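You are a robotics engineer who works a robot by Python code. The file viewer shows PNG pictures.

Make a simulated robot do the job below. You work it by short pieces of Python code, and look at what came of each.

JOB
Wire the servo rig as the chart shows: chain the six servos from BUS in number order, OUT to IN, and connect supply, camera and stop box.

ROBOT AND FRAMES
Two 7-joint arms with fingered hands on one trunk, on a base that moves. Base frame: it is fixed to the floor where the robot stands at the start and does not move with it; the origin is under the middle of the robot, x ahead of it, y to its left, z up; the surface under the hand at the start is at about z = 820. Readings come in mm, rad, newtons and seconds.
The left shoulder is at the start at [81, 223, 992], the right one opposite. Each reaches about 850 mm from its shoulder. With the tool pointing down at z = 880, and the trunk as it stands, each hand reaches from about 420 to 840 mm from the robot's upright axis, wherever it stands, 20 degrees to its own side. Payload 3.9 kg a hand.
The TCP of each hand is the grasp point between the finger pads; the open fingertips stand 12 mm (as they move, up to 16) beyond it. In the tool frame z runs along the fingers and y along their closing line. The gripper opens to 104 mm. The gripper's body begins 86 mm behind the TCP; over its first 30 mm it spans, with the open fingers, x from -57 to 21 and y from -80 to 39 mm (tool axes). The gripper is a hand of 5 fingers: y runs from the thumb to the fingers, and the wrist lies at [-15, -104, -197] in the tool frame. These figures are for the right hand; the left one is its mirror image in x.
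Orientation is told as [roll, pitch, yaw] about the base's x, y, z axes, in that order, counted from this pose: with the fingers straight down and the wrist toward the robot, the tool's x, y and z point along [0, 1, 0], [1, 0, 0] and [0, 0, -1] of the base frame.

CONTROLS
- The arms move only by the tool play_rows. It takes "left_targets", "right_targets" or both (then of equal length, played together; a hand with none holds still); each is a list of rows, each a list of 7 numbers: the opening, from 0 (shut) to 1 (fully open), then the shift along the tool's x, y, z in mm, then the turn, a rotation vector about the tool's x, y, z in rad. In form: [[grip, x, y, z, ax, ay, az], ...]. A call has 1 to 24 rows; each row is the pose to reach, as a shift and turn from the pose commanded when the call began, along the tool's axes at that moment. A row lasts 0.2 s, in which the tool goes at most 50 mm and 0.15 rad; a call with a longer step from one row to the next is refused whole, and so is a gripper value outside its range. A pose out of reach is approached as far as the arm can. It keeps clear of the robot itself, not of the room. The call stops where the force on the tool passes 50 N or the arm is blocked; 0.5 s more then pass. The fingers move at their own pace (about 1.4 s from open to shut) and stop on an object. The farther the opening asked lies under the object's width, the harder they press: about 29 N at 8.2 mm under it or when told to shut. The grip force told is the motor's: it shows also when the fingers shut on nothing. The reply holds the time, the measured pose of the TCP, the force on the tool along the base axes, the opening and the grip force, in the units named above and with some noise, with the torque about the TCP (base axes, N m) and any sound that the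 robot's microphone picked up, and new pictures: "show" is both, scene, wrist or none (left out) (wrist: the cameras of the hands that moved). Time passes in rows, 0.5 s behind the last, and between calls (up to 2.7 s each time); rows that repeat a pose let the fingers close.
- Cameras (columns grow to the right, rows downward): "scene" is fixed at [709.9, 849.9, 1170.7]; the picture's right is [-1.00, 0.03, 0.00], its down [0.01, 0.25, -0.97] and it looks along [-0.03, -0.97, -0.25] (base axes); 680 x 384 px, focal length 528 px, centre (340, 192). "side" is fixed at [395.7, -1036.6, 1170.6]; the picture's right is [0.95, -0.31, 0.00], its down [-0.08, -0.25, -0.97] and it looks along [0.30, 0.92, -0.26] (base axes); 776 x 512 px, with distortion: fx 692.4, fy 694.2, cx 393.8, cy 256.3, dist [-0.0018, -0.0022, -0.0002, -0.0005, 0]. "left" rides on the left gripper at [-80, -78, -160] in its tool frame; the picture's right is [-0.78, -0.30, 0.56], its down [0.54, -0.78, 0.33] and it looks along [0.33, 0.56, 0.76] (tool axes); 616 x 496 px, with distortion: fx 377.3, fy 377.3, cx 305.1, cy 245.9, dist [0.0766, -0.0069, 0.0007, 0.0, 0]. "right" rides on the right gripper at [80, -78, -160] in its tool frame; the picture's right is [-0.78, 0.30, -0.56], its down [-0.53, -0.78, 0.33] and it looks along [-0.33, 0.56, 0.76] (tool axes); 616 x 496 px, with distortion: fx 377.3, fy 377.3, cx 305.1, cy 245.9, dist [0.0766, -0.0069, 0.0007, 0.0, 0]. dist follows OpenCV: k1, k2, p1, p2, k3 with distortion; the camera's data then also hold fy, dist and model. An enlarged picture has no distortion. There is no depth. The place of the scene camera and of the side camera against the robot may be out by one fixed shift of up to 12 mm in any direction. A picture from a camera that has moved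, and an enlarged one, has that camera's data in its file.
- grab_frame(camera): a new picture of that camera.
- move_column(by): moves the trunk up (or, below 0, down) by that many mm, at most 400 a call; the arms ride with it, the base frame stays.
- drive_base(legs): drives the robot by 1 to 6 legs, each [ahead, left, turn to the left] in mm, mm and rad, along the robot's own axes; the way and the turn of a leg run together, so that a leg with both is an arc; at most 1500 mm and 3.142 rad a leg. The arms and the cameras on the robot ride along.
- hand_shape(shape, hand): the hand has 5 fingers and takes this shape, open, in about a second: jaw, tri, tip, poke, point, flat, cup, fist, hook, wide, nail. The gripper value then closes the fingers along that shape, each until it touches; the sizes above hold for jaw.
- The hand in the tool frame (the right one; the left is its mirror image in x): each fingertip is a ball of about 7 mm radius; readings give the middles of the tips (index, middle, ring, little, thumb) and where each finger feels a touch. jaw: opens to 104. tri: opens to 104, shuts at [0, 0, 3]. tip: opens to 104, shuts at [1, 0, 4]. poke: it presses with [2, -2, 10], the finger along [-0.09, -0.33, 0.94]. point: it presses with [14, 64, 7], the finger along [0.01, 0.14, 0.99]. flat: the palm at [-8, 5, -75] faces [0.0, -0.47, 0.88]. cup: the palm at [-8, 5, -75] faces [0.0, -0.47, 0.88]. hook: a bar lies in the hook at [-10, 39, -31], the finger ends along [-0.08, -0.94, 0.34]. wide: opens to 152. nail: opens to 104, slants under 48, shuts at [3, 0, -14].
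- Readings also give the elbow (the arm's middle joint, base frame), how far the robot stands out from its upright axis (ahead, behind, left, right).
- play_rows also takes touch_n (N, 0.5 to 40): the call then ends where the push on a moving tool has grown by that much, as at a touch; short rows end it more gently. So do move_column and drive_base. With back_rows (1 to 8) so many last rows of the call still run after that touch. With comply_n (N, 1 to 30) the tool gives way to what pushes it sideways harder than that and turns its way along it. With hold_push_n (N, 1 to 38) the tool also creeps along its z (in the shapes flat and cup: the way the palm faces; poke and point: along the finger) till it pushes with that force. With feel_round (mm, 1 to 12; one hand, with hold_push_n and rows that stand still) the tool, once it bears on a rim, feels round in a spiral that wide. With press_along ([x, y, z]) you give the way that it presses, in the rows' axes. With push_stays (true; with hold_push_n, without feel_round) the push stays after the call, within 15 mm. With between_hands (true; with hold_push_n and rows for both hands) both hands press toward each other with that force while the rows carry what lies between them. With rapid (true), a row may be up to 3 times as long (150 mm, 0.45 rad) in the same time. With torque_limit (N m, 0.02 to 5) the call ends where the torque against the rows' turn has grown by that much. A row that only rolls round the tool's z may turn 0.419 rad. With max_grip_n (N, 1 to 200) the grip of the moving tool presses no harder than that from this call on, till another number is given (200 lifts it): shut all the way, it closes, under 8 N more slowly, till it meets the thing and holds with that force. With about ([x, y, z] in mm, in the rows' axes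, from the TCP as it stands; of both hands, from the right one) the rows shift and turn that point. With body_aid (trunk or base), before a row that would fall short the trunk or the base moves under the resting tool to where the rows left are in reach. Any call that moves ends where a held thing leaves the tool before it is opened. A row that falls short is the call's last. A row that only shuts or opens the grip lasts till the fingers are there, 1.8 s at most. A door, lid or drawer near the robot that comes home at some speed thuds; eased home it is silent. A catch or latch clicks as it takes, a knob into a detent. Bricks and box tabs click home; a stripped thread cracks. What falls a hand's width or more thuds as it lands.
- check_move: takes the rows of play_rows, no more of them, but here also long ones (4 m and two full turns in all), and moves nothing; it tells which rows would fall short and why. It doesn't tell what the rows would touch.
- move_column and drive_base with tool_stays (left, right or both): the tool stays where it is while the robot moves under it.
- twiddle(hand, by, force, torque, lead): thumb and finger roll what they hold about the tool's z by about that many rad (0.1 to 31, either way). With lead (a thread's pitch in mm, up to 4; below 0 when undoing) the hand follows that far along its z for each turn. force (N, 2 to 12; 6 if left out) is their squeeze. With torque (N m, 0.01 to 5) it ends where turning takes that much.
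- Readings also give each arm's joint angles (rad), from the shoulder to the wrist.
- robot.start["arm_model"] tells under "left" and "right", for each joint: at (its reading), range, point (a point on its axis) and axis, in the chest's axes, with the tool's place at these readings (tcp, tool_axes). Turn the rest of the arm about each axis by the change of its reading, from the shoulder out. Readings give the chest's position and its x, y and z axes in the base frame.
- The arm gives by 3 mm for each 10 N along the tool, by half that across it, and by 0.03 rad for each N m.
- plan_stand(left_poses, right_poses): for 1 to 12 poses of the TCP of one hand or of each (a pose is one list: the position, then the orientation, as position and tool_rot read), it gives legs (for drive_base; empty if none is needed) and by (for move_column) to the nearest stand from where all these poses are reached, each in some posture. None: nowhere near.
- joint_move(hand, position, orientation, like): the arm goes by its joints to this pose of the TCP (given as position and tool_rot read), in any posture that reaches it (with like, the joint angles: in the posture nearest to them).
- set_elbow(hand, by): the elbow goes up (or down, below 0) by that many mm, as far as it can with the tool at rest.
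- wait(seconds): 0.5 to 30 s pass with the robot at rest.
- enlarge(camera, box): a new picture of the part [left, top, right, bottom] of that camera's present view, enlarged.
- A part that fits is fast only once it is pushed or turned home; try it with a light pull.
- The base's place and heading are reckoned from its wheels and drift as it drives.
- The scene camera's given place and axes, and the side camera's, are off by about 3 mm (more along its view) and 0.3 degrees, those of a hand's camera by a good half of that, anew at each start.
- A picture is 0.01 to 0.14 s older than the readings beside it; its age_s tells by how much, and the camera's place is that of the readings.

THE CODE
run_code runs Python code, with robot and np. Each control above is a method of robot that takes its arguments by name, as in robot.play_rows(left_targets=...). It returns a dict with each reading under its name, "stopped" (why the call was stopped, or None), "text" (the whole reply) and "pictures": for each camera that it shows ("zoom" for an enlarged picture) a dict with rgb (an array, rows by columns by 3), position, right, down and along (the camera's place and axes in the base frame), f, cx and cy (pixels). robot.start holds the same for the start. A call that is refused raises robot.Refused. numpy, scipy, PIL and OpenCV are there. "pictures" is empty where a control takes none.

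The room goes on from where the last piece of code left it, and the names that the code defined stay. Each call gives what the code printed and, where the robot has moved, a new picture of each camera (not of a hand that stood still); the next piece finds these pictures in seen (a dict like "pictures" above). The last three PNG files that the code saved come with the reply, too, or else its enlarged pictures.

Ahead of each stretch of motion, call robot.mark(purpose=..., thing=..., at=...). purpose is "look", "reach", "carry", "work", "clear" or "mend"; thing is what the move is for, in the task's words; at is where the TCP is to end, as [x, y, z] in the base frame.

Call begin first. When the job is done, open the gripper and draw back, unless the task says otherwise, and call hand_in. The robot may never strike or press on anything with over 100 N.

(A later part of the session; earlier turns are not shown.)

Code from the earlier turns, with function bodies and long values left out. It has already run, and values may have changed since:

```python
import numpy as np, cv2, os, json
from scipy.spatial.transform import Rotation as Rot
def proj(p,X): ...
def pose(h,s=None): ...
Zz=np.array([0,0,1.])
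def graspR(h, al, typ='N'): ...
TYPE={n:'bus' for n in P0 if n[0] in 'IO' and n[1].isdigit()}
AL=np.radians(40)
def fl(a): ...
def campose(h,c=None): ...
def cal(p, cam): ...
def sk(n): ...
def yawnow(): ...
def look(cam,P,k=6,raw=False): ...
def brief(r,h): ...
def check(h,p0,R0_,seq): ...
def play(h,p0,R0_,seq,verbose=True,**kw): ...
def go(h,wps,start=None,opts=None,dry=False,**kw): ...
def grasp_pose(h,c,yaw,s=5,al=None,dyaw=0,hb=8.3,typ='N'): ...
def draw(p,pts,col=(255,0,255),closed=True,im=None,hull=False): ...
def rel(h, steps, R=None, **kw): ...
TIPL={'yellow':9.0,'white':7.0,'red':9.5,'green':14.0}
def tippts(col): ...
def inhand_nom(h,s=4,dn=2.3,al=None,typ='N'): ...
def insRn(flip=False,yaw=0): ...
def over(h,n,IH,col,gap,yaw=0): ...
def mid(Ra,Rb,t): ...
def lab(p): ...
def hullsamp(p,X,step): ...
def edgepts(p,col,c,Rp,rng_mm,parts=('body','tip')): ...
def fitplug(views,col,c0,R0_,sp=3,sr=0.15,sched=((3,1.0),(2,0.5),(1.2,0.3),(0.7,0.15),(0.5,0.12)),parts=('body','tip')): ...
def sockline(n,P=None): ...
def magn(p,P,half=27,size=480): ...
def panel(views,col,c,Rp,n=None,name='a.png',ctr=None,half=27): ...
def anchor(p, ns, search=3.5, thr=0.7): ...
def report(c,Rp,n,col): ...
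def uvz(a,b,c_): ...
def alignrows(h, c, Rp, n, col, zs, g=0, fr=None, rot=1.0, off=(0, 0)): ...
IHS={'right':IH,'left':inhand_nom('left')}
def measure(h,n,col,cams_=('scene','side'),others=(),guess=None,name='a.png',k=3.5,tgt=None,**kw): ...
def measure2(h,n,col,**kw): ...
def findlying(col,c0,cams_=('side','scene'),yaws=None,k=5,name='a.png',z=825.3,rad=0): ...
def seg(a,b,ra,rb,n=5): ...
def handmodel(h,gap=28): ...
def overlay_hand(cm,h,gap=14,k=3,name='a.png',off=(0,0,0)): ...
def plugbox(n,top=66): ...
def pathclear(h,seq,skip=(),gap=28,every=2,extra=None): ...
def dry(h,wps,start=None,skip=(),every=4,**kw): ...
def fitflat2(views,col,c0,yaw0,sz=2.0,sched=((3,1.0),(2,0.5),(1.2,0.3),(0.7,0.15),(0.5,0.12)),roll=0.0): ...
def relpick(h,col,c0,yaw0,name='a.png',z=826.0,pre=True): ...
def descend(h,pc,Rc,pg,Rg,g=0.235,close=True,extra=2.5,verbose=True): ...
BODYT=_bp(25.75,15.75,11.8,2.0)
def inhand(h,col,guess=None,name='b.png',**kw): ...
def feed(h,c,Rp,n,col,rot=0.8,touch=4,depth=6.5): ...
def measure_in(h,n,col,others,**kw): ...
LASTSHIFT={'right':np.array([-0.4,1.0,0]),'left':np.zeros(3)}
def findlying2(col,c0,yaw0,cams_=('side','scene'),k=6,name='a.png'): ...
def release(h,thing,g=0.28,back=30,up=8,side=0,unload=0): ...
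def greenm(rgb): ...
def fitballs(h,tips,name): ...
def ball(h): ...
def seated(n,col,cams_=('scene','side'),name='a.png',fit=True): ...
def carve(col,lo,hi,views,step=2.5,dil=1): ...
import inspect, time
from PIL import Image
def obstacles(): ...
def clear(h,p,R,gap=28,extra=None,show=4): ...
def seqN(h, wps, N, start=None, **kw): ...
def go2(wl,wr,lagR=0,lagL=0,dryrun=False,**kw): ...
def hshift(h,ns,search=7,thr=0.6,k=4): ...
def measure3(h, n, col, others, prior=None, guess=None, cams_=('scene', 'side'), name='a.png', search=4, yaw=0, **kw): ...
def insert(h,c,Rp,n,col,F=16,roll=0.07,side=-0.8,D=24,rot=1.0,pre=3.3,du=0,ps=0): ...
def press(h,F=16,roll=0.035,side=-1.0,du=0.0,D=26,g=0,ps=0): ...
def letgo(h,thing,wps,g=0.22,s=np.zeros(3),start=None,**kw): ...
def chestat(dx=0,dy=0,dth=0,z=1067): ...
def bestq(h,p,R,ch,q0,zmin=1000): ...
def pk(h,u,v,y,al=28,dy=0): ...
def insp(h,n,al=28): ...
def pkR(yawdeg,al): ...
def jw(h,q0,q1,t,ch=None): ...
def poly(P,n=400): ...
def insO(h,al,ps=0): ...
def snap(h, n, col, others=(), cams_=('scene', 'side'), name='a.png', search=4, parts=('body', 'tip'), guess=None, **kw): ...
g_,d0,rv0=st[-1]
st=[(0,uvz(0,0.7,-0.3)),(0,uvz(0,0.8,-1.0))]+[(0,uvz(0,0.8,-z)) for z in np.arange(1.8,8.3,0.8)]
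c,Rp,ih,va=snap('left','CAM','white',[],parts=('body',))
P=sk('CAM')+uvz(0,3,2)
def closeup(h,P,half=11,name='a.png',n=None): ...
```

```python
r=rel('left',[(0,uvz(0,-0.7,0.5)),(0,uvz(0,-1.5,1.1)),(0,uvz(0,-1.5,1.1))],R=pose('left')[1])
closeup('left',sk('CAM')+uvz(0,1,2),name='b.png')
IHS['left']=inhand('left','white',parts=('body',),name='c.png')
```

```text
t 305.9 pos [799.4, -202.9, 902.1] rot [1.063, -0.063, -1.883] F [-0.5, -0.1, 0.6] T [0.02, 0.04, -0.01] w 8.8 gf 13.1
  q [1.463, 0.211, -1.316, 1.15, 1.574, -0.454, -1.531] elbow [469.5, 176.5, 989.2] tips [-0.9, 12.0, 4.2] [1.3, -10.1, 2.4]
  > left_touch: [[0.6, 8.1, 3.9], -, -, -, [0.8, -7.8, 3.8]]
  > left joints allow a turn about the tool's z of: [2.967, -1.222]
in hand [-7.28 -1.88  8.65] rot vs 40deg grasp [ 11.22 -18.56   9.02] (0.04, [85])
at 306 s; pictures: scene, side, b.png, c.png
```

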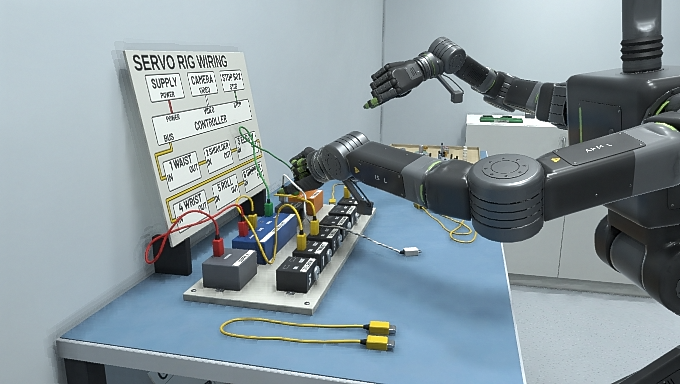

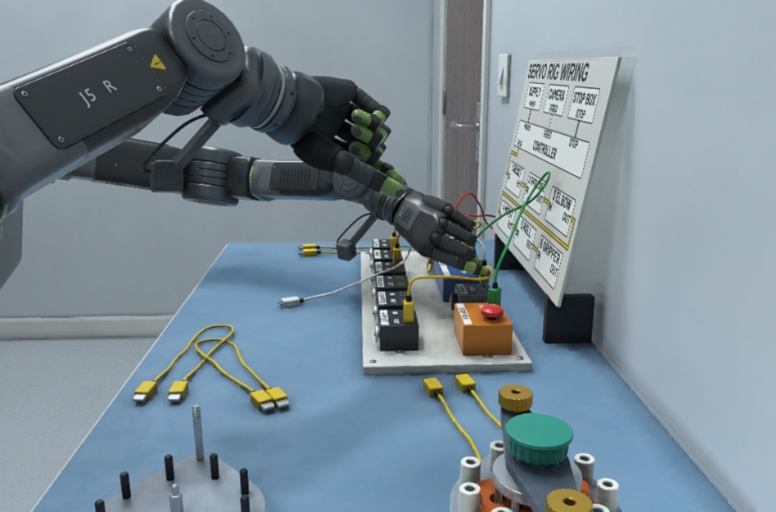

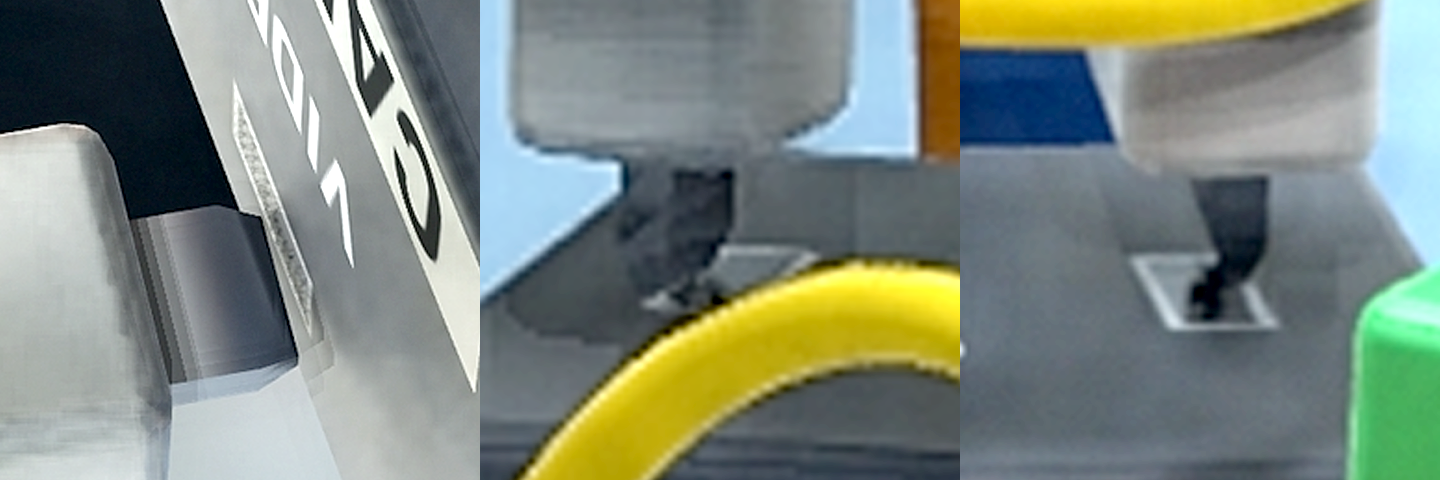

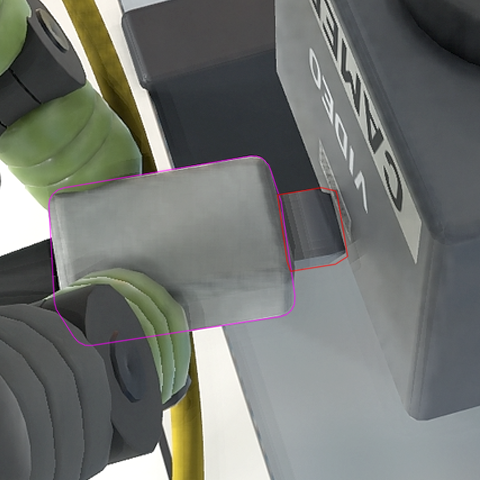

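```python
def snap(h,n,col,others=(),cams_=('scene','side'),name='a.png',search=3,parts=('body','tip'),guess=None,thr=0.45,k=3.2,**kw):
    # all pictures first, then the sums; the hand picture is set right on sockets in that same picture
    prior=LASTSHIFT[h];p,R=pose(h);tgt=(sk(n)+p+prior+R@IHS[h][0])/2
    raw=look(h,tgt,k,raw=True);vf=[look(cm,tgt) for cm in cams_]
    vh=cal(raw,h);v0=dict(vh);v0['position']=vh['position']+prior
    q,i=anchor(v0,[n]+list(others),search=search,thr=thr)
    shift=q['position']-vh['position'];pc,Rc=campose(h,raw)
    c0,Rp0=guess or (pc+shift+Rc@IHS[h][0],Rc@IHS[h][1]);va=[q]+vf
    c,Rp,e,E=fitplug(va,col,c0,Rp0,parts=parts,**kw);print('anchor',i,'shift',shift,'fit',e,'moved',c-c0);report(c,Rp,n,col);panel(va,col,c,Rp,n,name)
    ih=(Rc.T@(c-pc-shift),Rc.T@Rp);b_=ih[1].T@(ball(h)-ih[0]);print('in hand',ih[0],np.degrees(Rot.from_matrix(ih[1]@graspR(h,AL)).as_rotvec()),'pinch s,n',round(-b_[0],1),round(b_[2],1));IHS[h]=ih
    if i[0]: LASTSHIFT[h]=shift
    return c,Rp,ih,va
IHS['left']=(IHS['left'][0]+[0.7,1.2,1.7],IHS['left'][1])
c,Rp,ih,va=snap('left','CAM','white',name='b.png')
c,Rp,ih,va=snap('left','CAM','white')
```

```text
anchor (None, {'CAM': 0.43}) shift [ 3.3  2.6 -1.2] fit (0.13, [119, 75, 105]) moved [-0.18  0.58  0.11]
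tip - socket (u,v,z) [1.39 3.28 0.81] tilt about (u,v,z) deg [ 6.31 -0.53 -0.74]
in hand [-6.62 -1.17  9.97] [  7.37 -10.36   7.  ] pinch s,n 7.2 1.0
anchor (None, {'CAM': 0.43}) shift [ 3.3  2.6 -1.2] fit (0.14, [118, 75, 104]) moved [-0.01  0.    0.  ]
tip - socket (u,v,z) [1.4  3.3  0.82] tilt about (u,v,z) deg [ 6.39 -0.57 -0.86]
in hand [-6.62 -1.16  9.96] [  7.31 -10.33   7.13] pinch s,n 7.2 1.0
at 306 s; pictures: b.png, a.png
```

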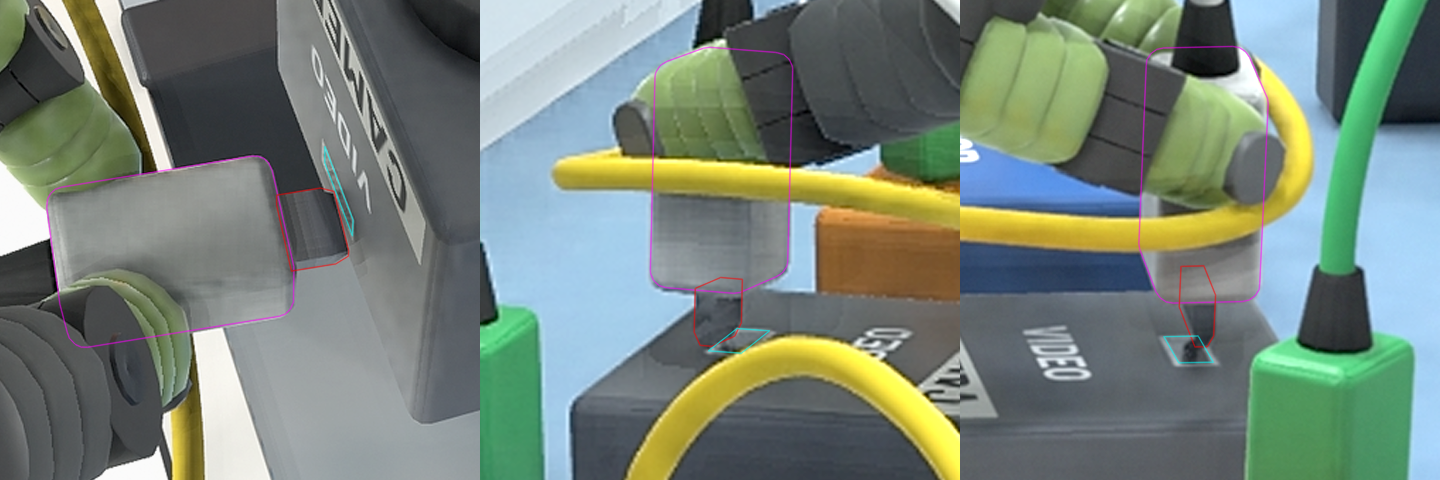

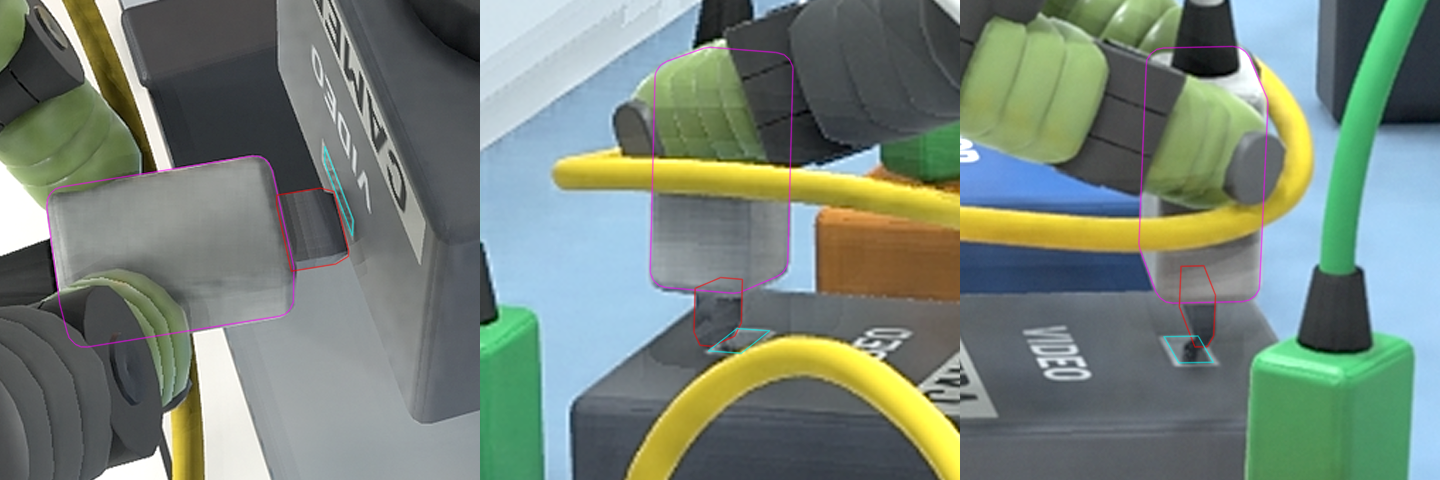

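```python
r=rel('left',[(0,uvz(-0.7,-1.7,0.4)),(0,uvz(-1.4,-3.5,0.3))],R=pose('left')[1])
c,Rp,ih,va=snap('left','CAM','white',thr=0.38)
closeup('left',sk('CAM')+uvz(0,0,2),name='b.png')
```

```text
t 306.7 pos [797.9, -206.4, 902.2] rot [1.063, -0.063, -1.883] F [0.4, 1.2, -0.5] T [-0.03, -0.03, 0.01] w 8.8 gf 12.8
  q [1.466, 0.208, -1.325, 1.157, 1.557, -0.449, -1.504] elbow [469.7, 175.0, 990.4] tips [-0.9, 12.0, 4.2] [1.3, -10.1, 2.4]
  > left_touch: [[0.3, 7.4, 3.7], -, -, -, [1.3, -7.8, 2.4]]
  > left joints allow a turn about the tool's z of: [2.967, -1.222]
anchor (None, {'CAM': 0.24}) shift [ 3.3  2.6 -1.2] fit (0.22, [119, 86, 101]) moved [ 0.57 -0.57 -0.05]
tip - socket (u,v,z) [-0.41 -0.15 -0.05] tilt about (u,v,z) deg [7.75 2.03 1.74]
in hand [-6.34 -0.8  10.62] [ 10.1  -12.93   6.71] pinch s,n 7.1 2.0
at 307 s; pictures: scene, left, side, a.png, b.png
```

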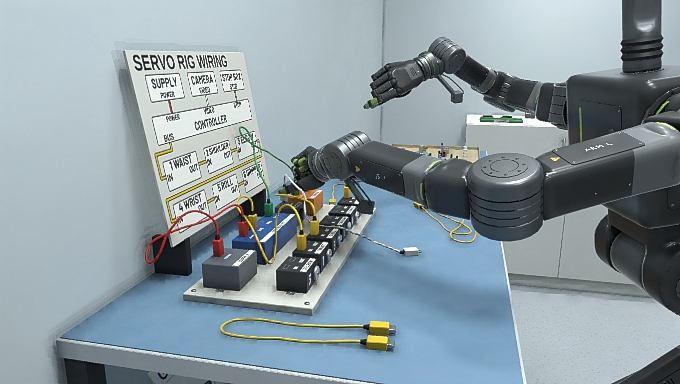

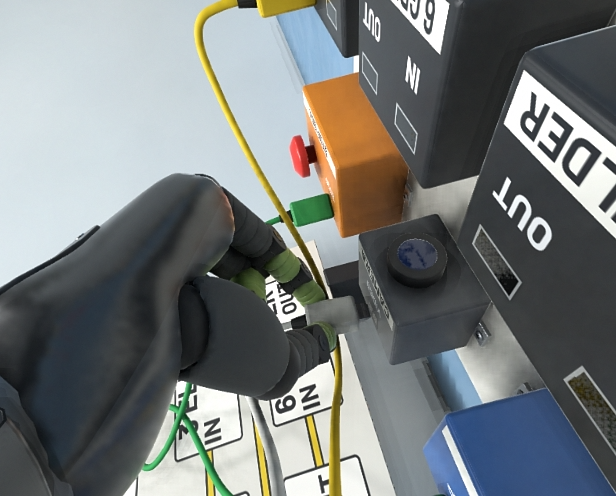

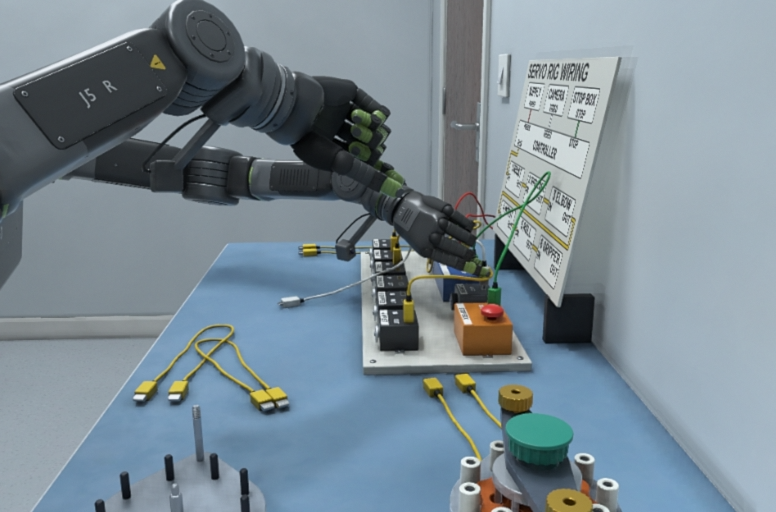

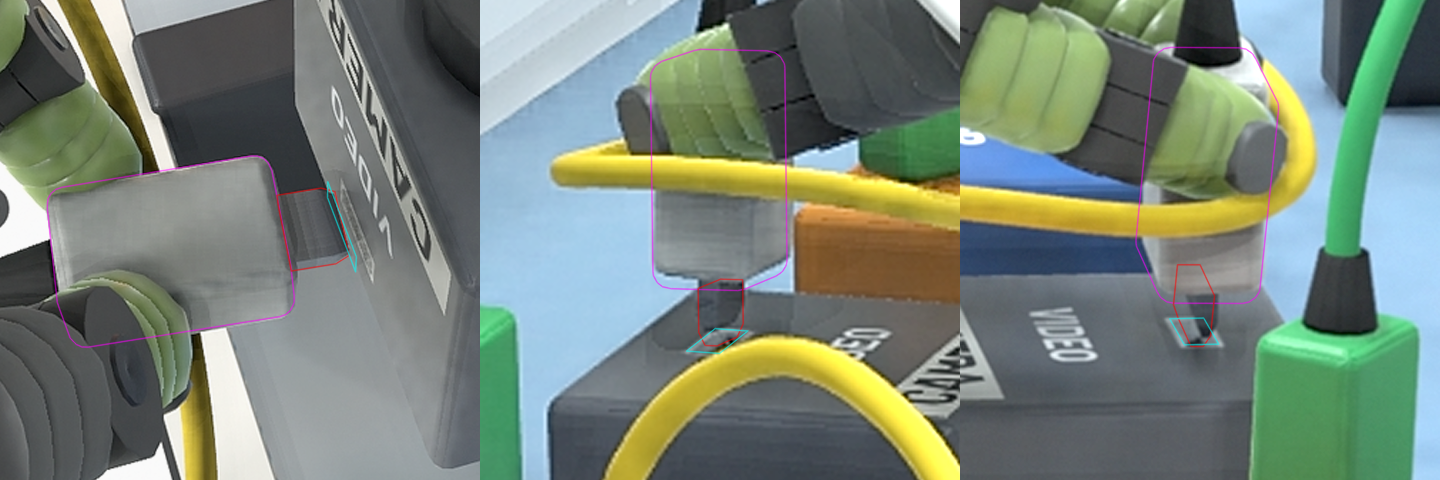

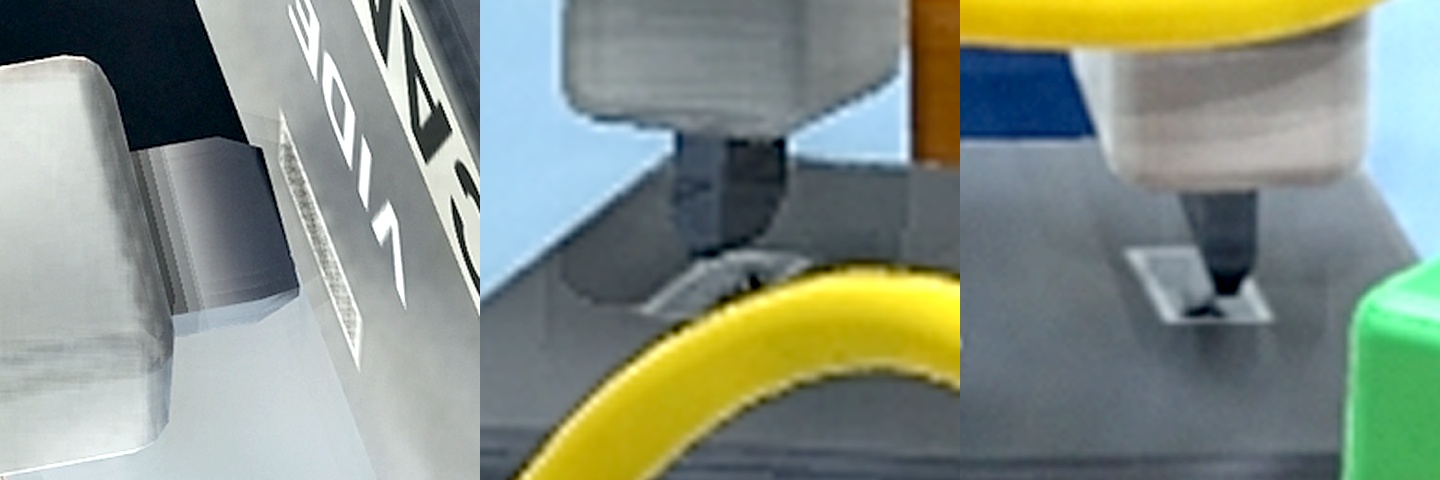

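```python
def findsock2(p,n,hide=None,search=3.0):
    # match the socket's bright frame in the picture itself; returns the camera shift and the score
    P=sk(n);q=magn(p,P,15);g=cv2.GaussianBlur(q['rgb'].astype(np.float32).mean(-1),(0,0),0.7);H=g.shape[0];sc=H/30.
    y=yawnow();u=np.array([np.cos(y),np.sin(y),0]);v=np.array([-np.sin(y),np.cos(y),0]);a,b={'bus':(14.5,6.9),'vid':(10.8,5.1)}[TYPE[n]]
    def quad(e):
        m=np.zeros((H*3,H*3),np.uint8);pts=proj(q,np.array([P+u*(b/2+e)*i+v*(a/2+e)*j for i,j in((1,1),(1,-1),(-1,-1),(-1,1))]))
        cv2.fillConvexPoly(m,np.round((pts*3-0.5)*16).astype(np.int32),255,cv2.LINE_AA,4);return cv2.resize(m,(H,H),interpolation=cv2.INTER_AREA).astype(np.float32)/255
    bl=max(1.0,0.55*q['f']/p['f']*1.6);O=cv2.GaussianBlur(quad(0),(0,0),bl);I=cv2.GaussianBlur(quad(-0.65),(0,0),bl)
    M=cv2.dilate((O>0.3).astype(np.uint8),np.ones((int(0.9*sc)|1,)*2,np.uint8))>0;ys,xs=np.nonzero(M);A=np.stack([np.ones(len(ys)),O[M],I[M]],1)
    vis=np.ones(g.shape,bool)
    if hide is not None:
        m=np.zeros(g.shape,np.uint8)
        for X in hide: cv2.fillConvexPoly(m,cv2.convexHull(proj(q,X).astype(np.int32)),1)
        vis=cv2.dilate(m,np.ones((7,7),np.uint8))==0
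    def score(dx,dy):
        Y,X=np.clip(ys+dy,0,H-1),np.clip(xs+dx,0,H-1);w=vis[Y,X]
        if w.mean()<0.4: return -1
        z=g[Y,X][w];co,*_=np.linalg.lstsq(A[w],z,rcond=None)
        if co[1]<=0 or co[2]>0: return 0
        ex=A[w]@co;return np.sqrt(max(0,ex.var()/(z.var()+4)))*min(1,co[1]/25)
    r_=int(search*sc);best=max((score(dx,dy),dx,dy) for dx in range(-r_,r_+1,3) for dy in range(-r_,r_+1,3))
    best=max((score(dx,dy),dx,dy) for dx in range(best[1]-3,best[1]+4) for dy in range(best[2]-3,best[2]+4))
    dist=np.linalg.norm(P-q['position']);return -(np.array(q['right'])*best[1]+np.array(q['down'])*best[2])*dist/q['f'],round(float(best[0]),2)
def snap(h,n,col,others=(),cams_=('scene','side'),name='a.png',search=3,parts=('body','tip'),guess=None,thr=0.6,k=3.2,**kw):
    prior=LASTSHIFT[h];p,R=pose(h);tgt=(sk(n)+p+prior+R@IHS[h][0])/2
    raw=look(h,tgt,k,raw=True);vf=[look(cm,tgt) for cm in cams_]
    vh=cal(raw,h);q=dict(vh);q['position']=vh['position']+prior;pc,Rc=campose(h,raw)
    c0,Rp0=guess or (pc+prior+Rc@IHS[h][0],Rc@IHS[h][1]);c0,Rp0,e,E=fitplug([q],col,c0,Rp0,sp=1.5,sr=0.1,parts=parts)
    hide=[c0+BODYT@Rp0.T,c0+tippts(col)@Rp0.T];D=[];info={}
    for o in [n]+list(others):
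        u,v=proj(q,sk(o));H_,W_=q['rgb'].shape[:2]
        if not(40<u<W_-40 and 40<v<H_-40): continue
        d,s_=findsock2(q,o,hide,search);info[o]=(s_,d.round(1).tolist())
        if s_>thr: D.append(d)
    d=np.mean(D,0) if D else np.zeros(3);q={k_:v_ for k_,v_ in q.items() if not k_.startswith('_')};q['position']=q['position']+d;shift=prior+d;va=[q]+vf
    c,Rp,e,E=fitplug(va,col,c0+d,Rp0,parts=parts,**kw);print('anchor',info,'shift',shift,'fit',e);report(c,Rp,n,col);panel(va,col,c,Rp,n,name)
    ih=(Rc.T@(c-pc-shift),Rc.T@Rp);b_=ih[1].T@(ball(h)-ih[0]);print('in hand',ih[0],np.degrees(Rot.from_matrix(ih[1]@graspR(h,AL)).as_rotvec()),'pinch s,n',round(-b_[0],1),round(b_[2],1));IHS[h]=ih
    if D: LASTSHIFT[h]=(prior+shift)/2
    return c,Rp,ih,va
t0=time.time();c,Rp,ih,va=snap('left','CAM','white');print(time.time()-t0)
```

```text
anchor {'CAM': (0.61, [-0.7, -0.6, 1.6])} shift [2.65 2.   0.36] fit (0.16, [113, 76, 106])
tip - socket (u,v,z) [ 0.17 -1.39  1.33] tilt about (u,v,z) deg [ 6.42 -0.65 -0.68]
in hand [-6.39 -0.76 10.76] [  7.31 -10.31   7.08] pinch s,n 7.3 1.8
4.212449550628662
at 307 s; pictures: a.png
```

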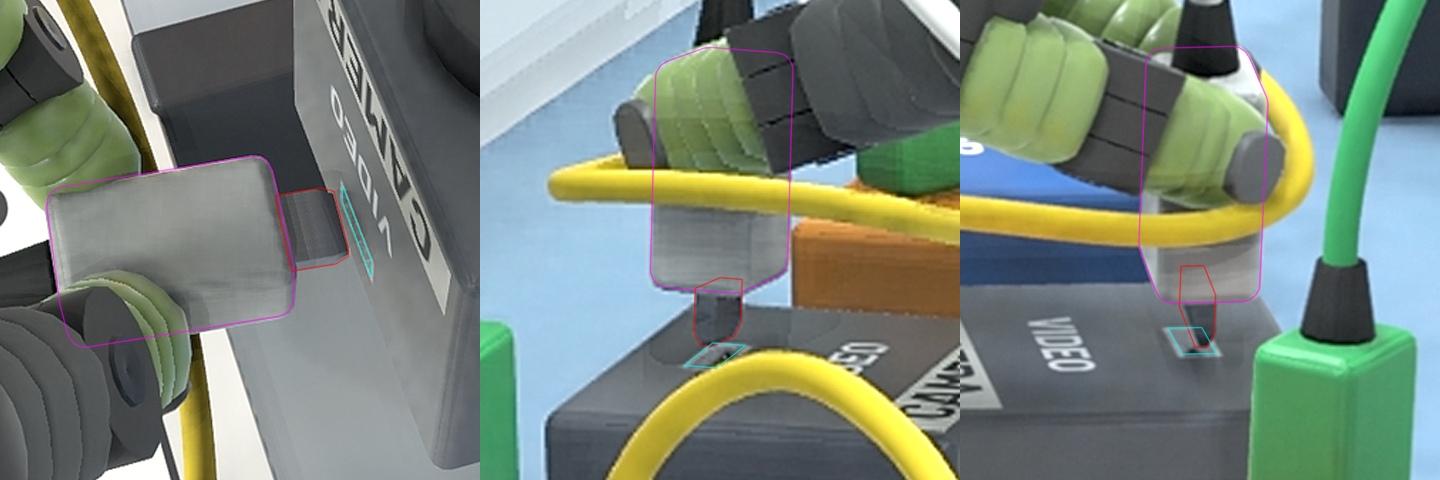

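```python
st=[(0,uvz(-0.2,1.0,0)),(0,uvz(-0.2,1.3,-0.4))]+[(0,uvz(-0.2,1.3,-z)) for z in np.arange(1.1,5.4,0.7)]
r=rel('left',st,R=pose('left')[1],touch_n=2.5)
closeup('left',sk('CAM')+uvz(0,0,2),name='b.png')
c,Rp,ih,va=snap('left','CAM','white',parts=('body',),thr=0.9)
```

```text
STOPPED: stopped in row 9 (left hand): the force on the tool changed by as much as was asked; the commanded pose now lies on the row's line, as far along as the tool got
t 309.0 pos [796.6, -205.8, 898.8] rot [1.061, -0.065, -1.88] F [-0.1, -0.1, 1.7] T [-0.01, 0.0, 0.02] w 8.4 gf 19.2
  q [1.457, 0.209, -1.321, 1.157, 1.559, -0.447, -1.515] elbow [472.6, 179.2, 986.3] tips [-0.9, 12.0, 4.2] [1.9, -8.8, 1.5]
  > left_touch: [[0.2, 8.7, 3.0], -, -, -, [2.0, -7.3, 1.4]]
  > left joints allow a turn about the tool's z of: [2.967, -1.222]
  > stopped in row 9 (left hand): the force on the tool changed by as much as was asked; the commanded pose now lies on the row's line, as far along as the tool got
anchor {'CAM': (0.56, [2.2, 1.6, 2.6])} shift [ 2.97  2.3  -0.42] fit (0.14, [74, 56, 76])
tip - socket (u,v,z) [-0.34 -0.05 -1.52] tilt about (u,v,z) deg [ 7.5  -0.13 -2.84]
in hand [-5.35 -0.1  11.84] [  6.24 -10.8    9.34] pinch s,n 6.8 3.3
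at 309 s; pictures: scene, left, side, b.png, a.png
```

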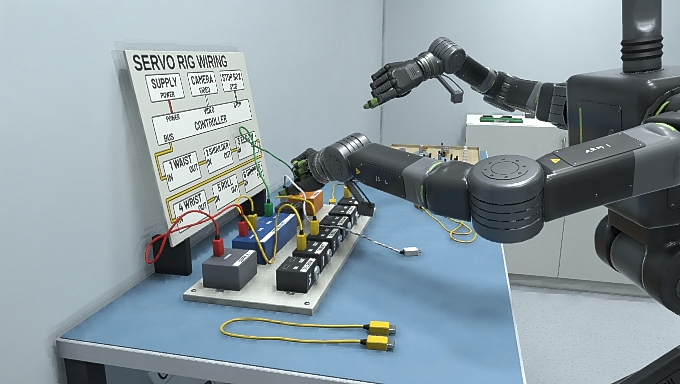

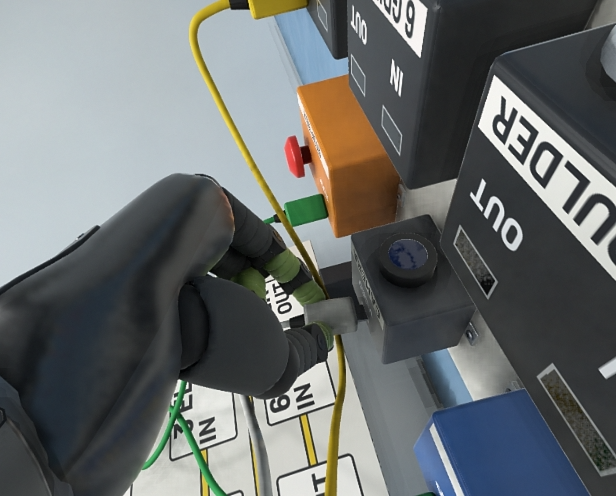

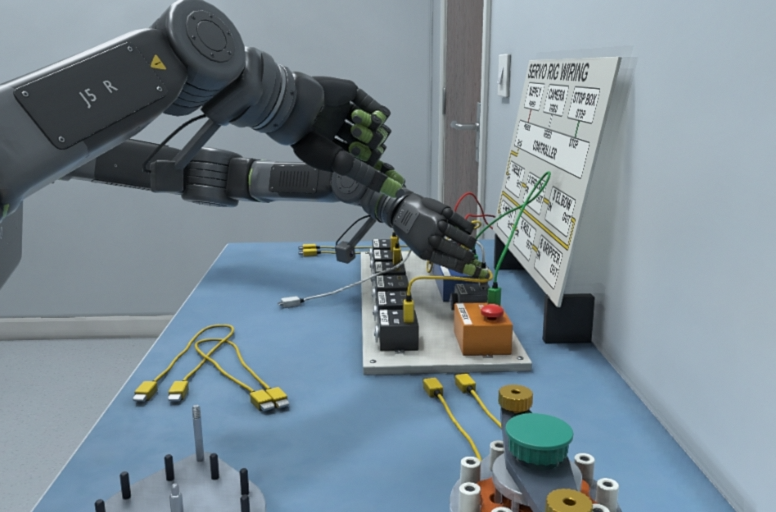

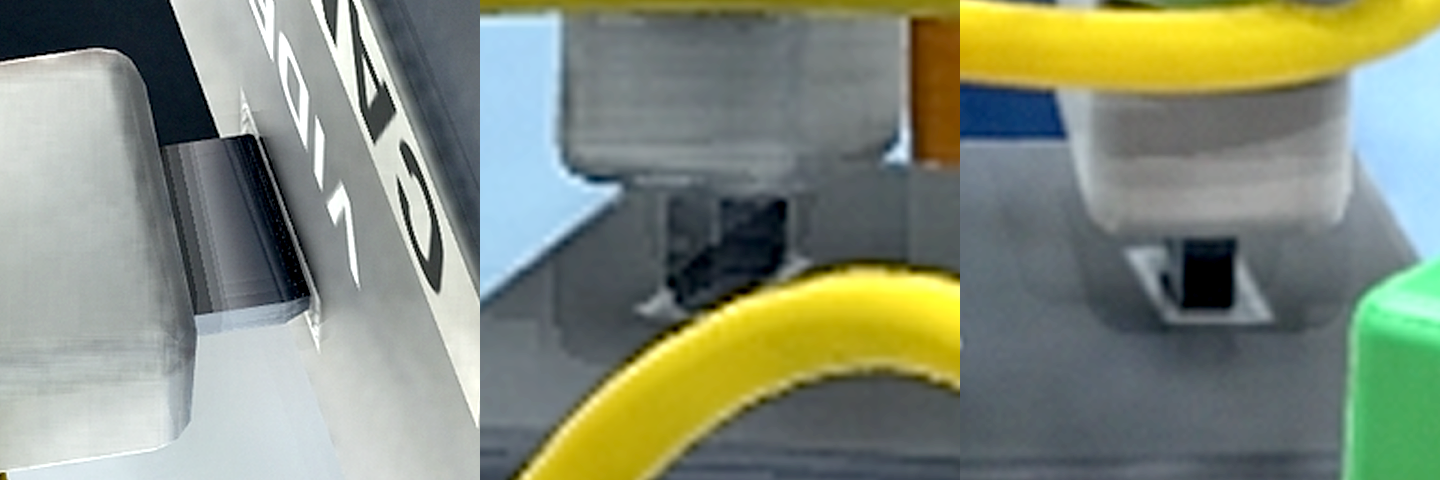

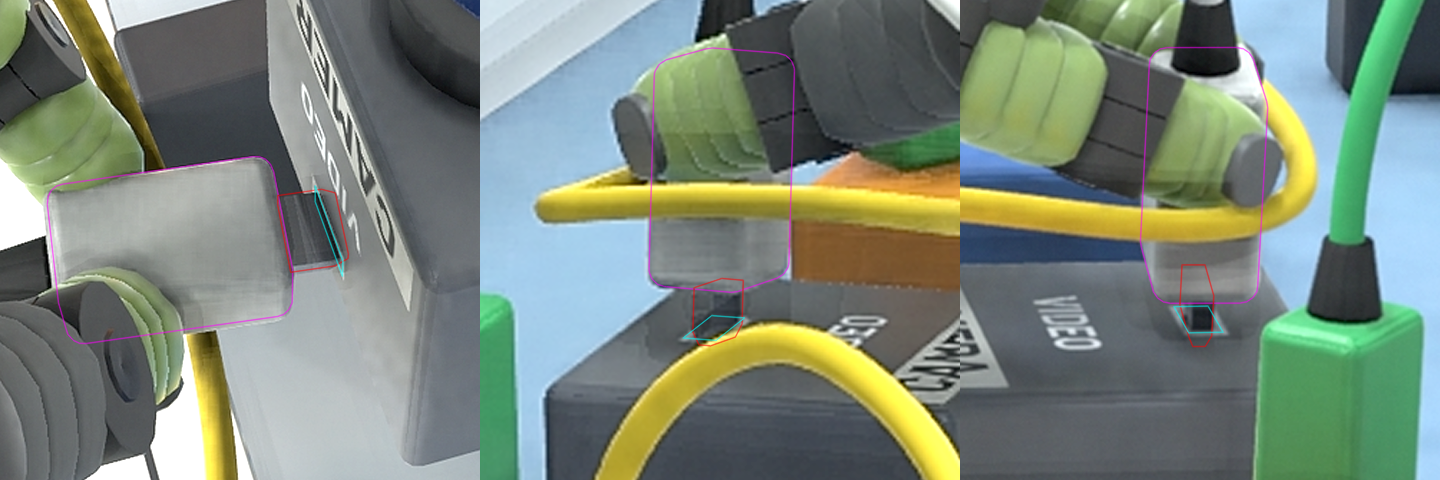

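```python
st=[(0,uvz(0.1*f,3.7*f,-dz),uvz(-0.06*f,0,0)) for f,dz in((0.2,0.3),(0.45,0.7),(0.7,1.1),(0.9,1.5),(1,2.0),(1,2.7),(1,3.4))]
r=rel('left',st,R=pose('left')[1],touch_n=3)
closeup('left',sk('CAM')+uvz(0,0,2),name='b.png')
IHS['left']=inhand('left','white',parts=('body',),name='c.png')
c,Rp,ih,va=snap('left','CAM','white',parts=('body',),thr=0.9)
```

```text
STOPPED: stopped in row 6 (left hand): the force on the tool changed by as much as was asked; the commanded pose now lies on the row's line, as far along as the tool got
t 310.7 pos [798.9, -204.5, 898.1] rot [1.069, -0.124, -1.882] F [-1.2, -1.8, 0.8] T [-0.03, 0.03, 0.01] w 7.0 gf 28.9
  q [1.415, 0.216, -1.265, 1.15, 1.627, -0.438, -1.597] elbow [468.2, 183.1, 973.3] tips [-0.9, 12.0, 4.2] [2.2, -7.8, 2.1]
  > left_touch: [[0.2, 9.0, 3.8], -, -, -, [2.2, -6.7, 1.4]]
  > left joints allow a turn about the tool's z of: [3.316, -0.349]
  > stopped in row 6 (left hand): the force on the tool changed by as much as was asked; the commanded pose now lies on the row's line, as far along as the tool got
in hand [-5.8   0.78 11.77] rot vs 40deg grasp [ 18.1  -28.42   9.8 ] (0.06, [90])
anchor {'CAM': (0.46, [2.5, 1.9, 1.1])} shift [ 2.97  2.3  -0.42] fit (0.18, [87, 56, 80])
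tip - socket (u,v,z) [-4.35  1.35  0.32] tilt about (u,v,z) deg [11.38 19.34  4.22]
in hand [-5.39  1.18 12.98] [ 17.02 -30.24  10.19] pinch s,n 4.9 6.0
at 311 s; pictures: scene, left, side, b.png, c.png, a.png
```

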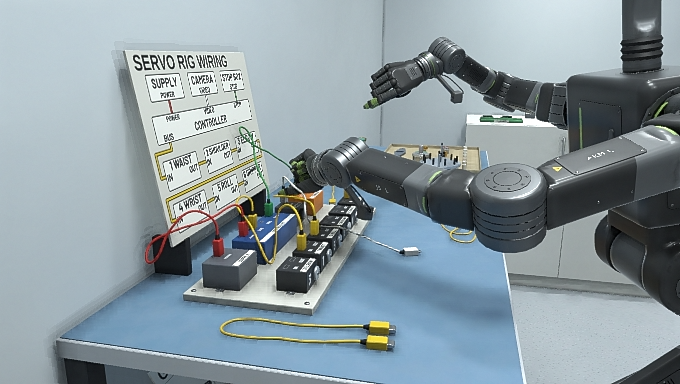

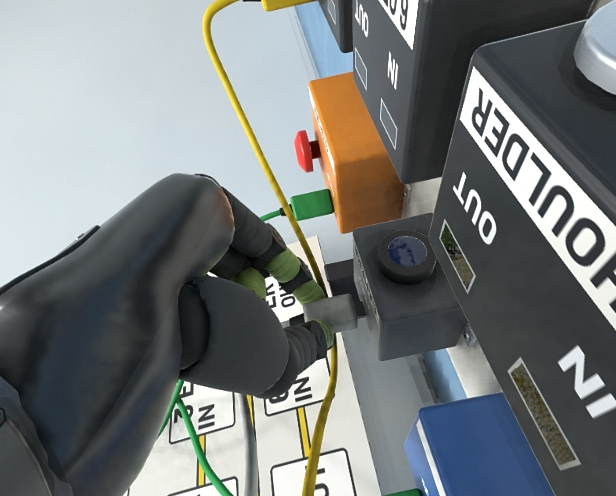

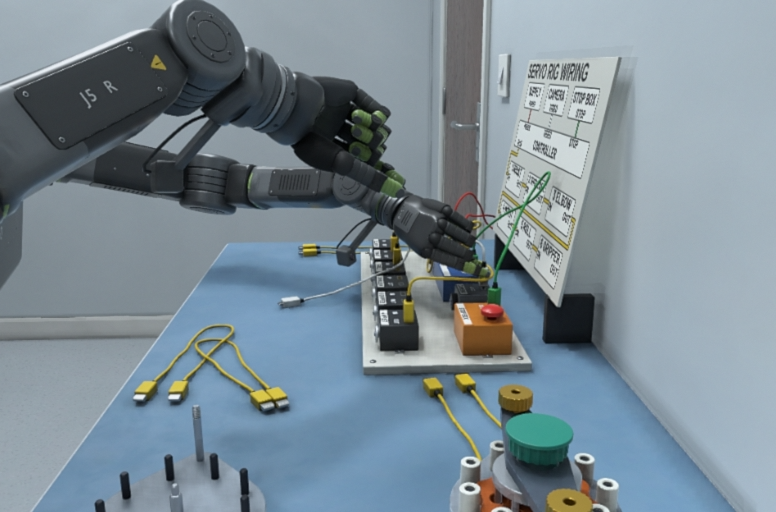

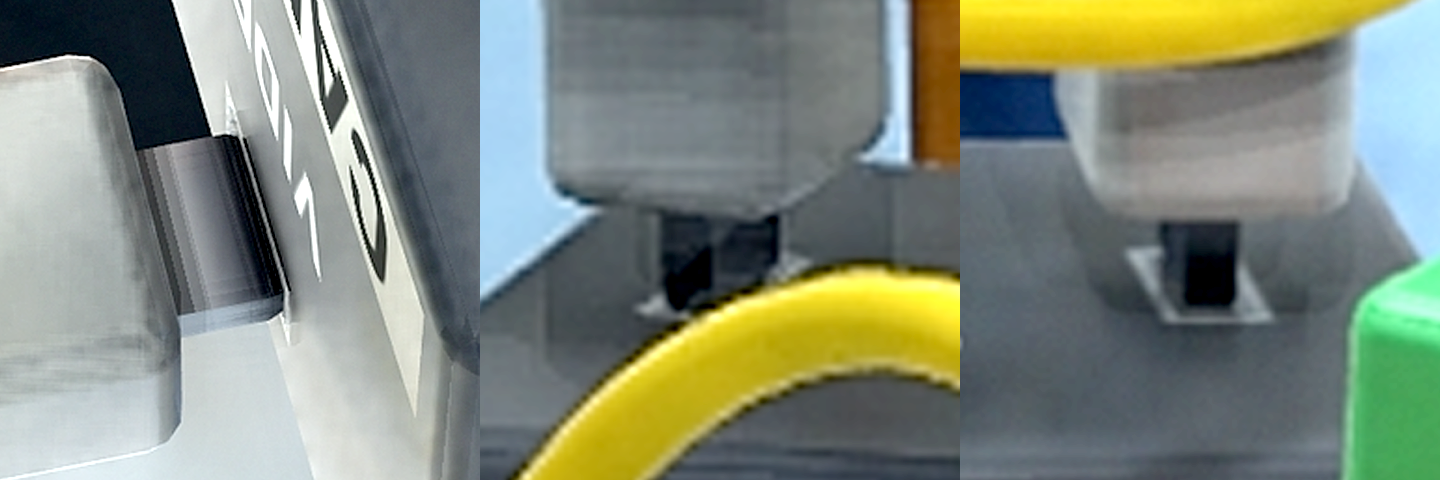

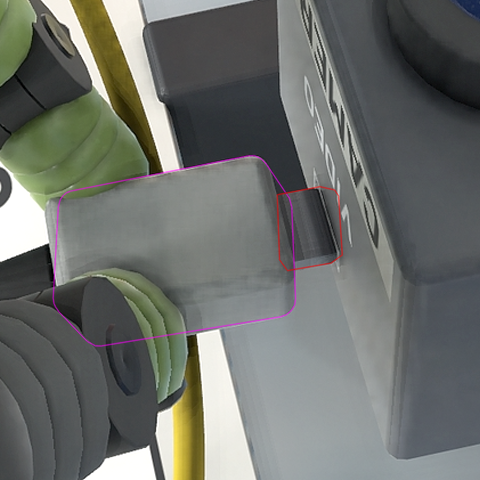

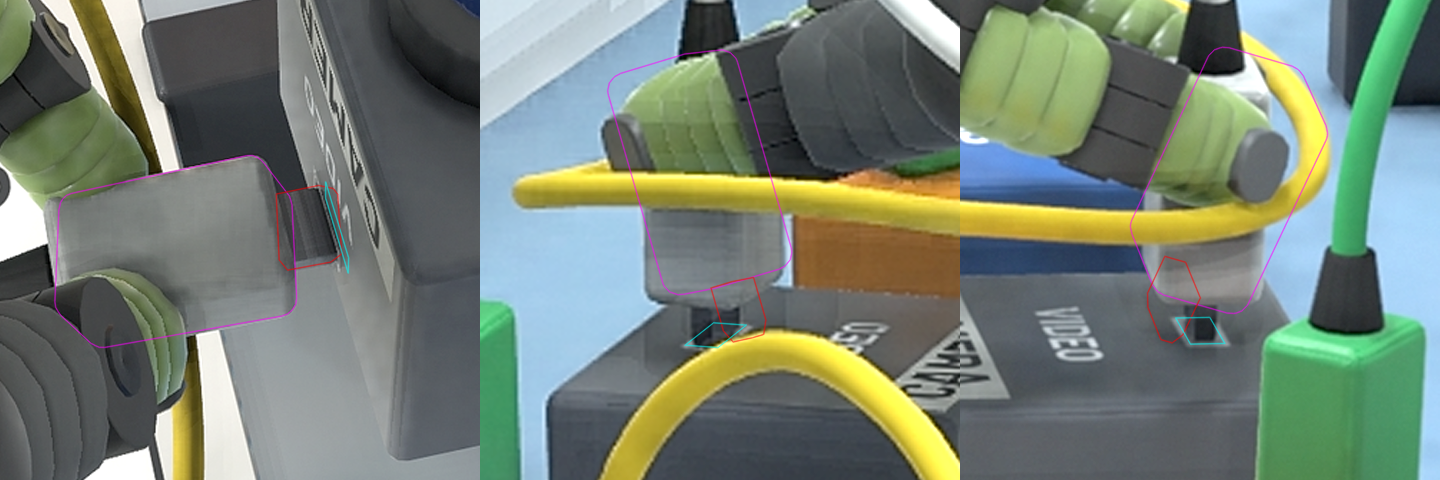

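```python
def fitin(h,n,col,depth=2,tilt=0,name='a.png',cams_=('scene','side'),sr=0.06):
    # plug standing in its socket: fit the body; the hand picture may shift freely
    Rp0=Rot.from_rotvec(uvz(np.radians(tilt),0,0)).as_matrix()@insRn();c0=sk(n)-Zz*depth-Rp0[:,0]*(13+TIPL[col])
    raw=look(h,c0-LASTSHIFT[h]-[0,0,6],3.5,raw=True);vf=[look(cm,c0) for cm in cams_];q=cal(raw,h);q['position']=q['position']+LASTSHIFT[h]
    c1,R1,e1,_=fitplug(vf,col,c0,Rp0,sp=1.0,sr=sr,parts=('body',),sched=((2,0.7),(1.2,0.3),(0.7,0.15),(0.5,0.12)))
    c2,R2,e2,_=fitplug([q],col,c1,R1,sp=3,sr=0.03,parts=('body',));q={k_:v_ for k_,v_ in q.items() if not k_.startswith('_')}
    d=c1-c2;vd=(c1-q['position']);vd/=np.linalg.norm(vd);d-=vd*(d@vd);q['position']=q['position']+d
    c,Rp,e,_=fitplug([q]+vf,col,c1,R1,sp=1.0,sr=0.1,parts=('body',),sched=((1.5,0.5),(1,0.3),(0.7,0.15),(0.5,0.12)))
    print('fit',e1,e,'hand shift',d.round(1));report(c,Rp,n,col);panel([q]+vf,col,c,Rp,None,name)
    pc,Rc=campose(h,raw);IHS[h]=(Rc.T@(c-pc-LASTSHIFT[h]-d),Rc.T@Rp);return c,Rp
c,Rp=fitin('left','CAM','white',depth=1.8,tilt=3)
```

```text
fit (0.19, [60, 82]) (0.18, [80, 62, 84]) hand shift [ 0.1  0.2 -0.9]
tip - socket (u,v,z) [-0.36 -0.13 -1.45] tilt about (u,v,z) deg [ 1.88  1.4  -2.29]
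at 311 s; pictures: a.png
```

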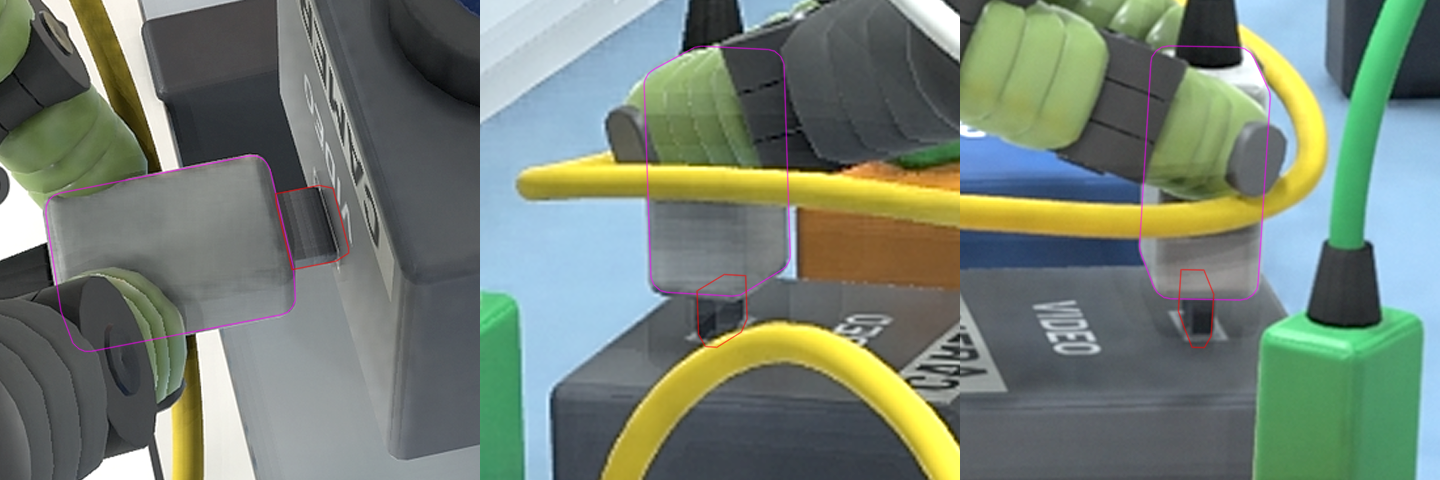

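```python
st=[(0,uvz(-0.4*min(1,d/3),-0.3*min(1,d/3),-d),uvz(-0.03*min(1,d/6),0,0)) for d in np.arange(1,9.1,1)]
r=rel('left',st,R=pose('left')[1],touch_n=6)
closeup('left',sk('CAM')+uvz(0,0,2),name='b.png')
c,Rp=fitin('left','CAM','white',depth=3,tilt=2)
```

```text
STOPPED: stopped in row 9 (left hand): the force on the tool changed by as much as was asked; the commanded pose now lies on the row's line, as far along as the tool got
t 313.1 pos [796.6, -205.3, 896.9] rot [1.075, -0.157, -1.887] F [-1.1, -2.5, 2.0] T [-0.03, 0.0, -0.02] w 5.9 gf 28.7
  q [1.386, 0.218, -1.236, 1.155, 1.651, -0.426, -1.635] elbow [466.2, 185.6, 964.1] tips [-1.0, 13.0, 4.2] [3.3, -6.9, 2.2]
  > left_touch: [[-0.7, 10.3, 4.1], -, -, -, [3.7, -5.8, 1.7]]
  > left joints allow a turn about the tool's z of: [3.491, -0.349]
  > stopped in row 9 (left hand): the force on the tool changed by as much as was asked; the commanded pose now lies on the row's line, as far along as the tool got
fit (0.14, [58, 79]) (0.14, [68, 57, 79]) hand shift [-0.2 -0.2 -0.2]
tip - socket (u,v,z) [-0.35 -0.31 -2.02] tilt about (u,v,z) deg [ 5.5  -1.02 -3.38]
at 313 s; pictures: scene, side, b.png, a.png
```

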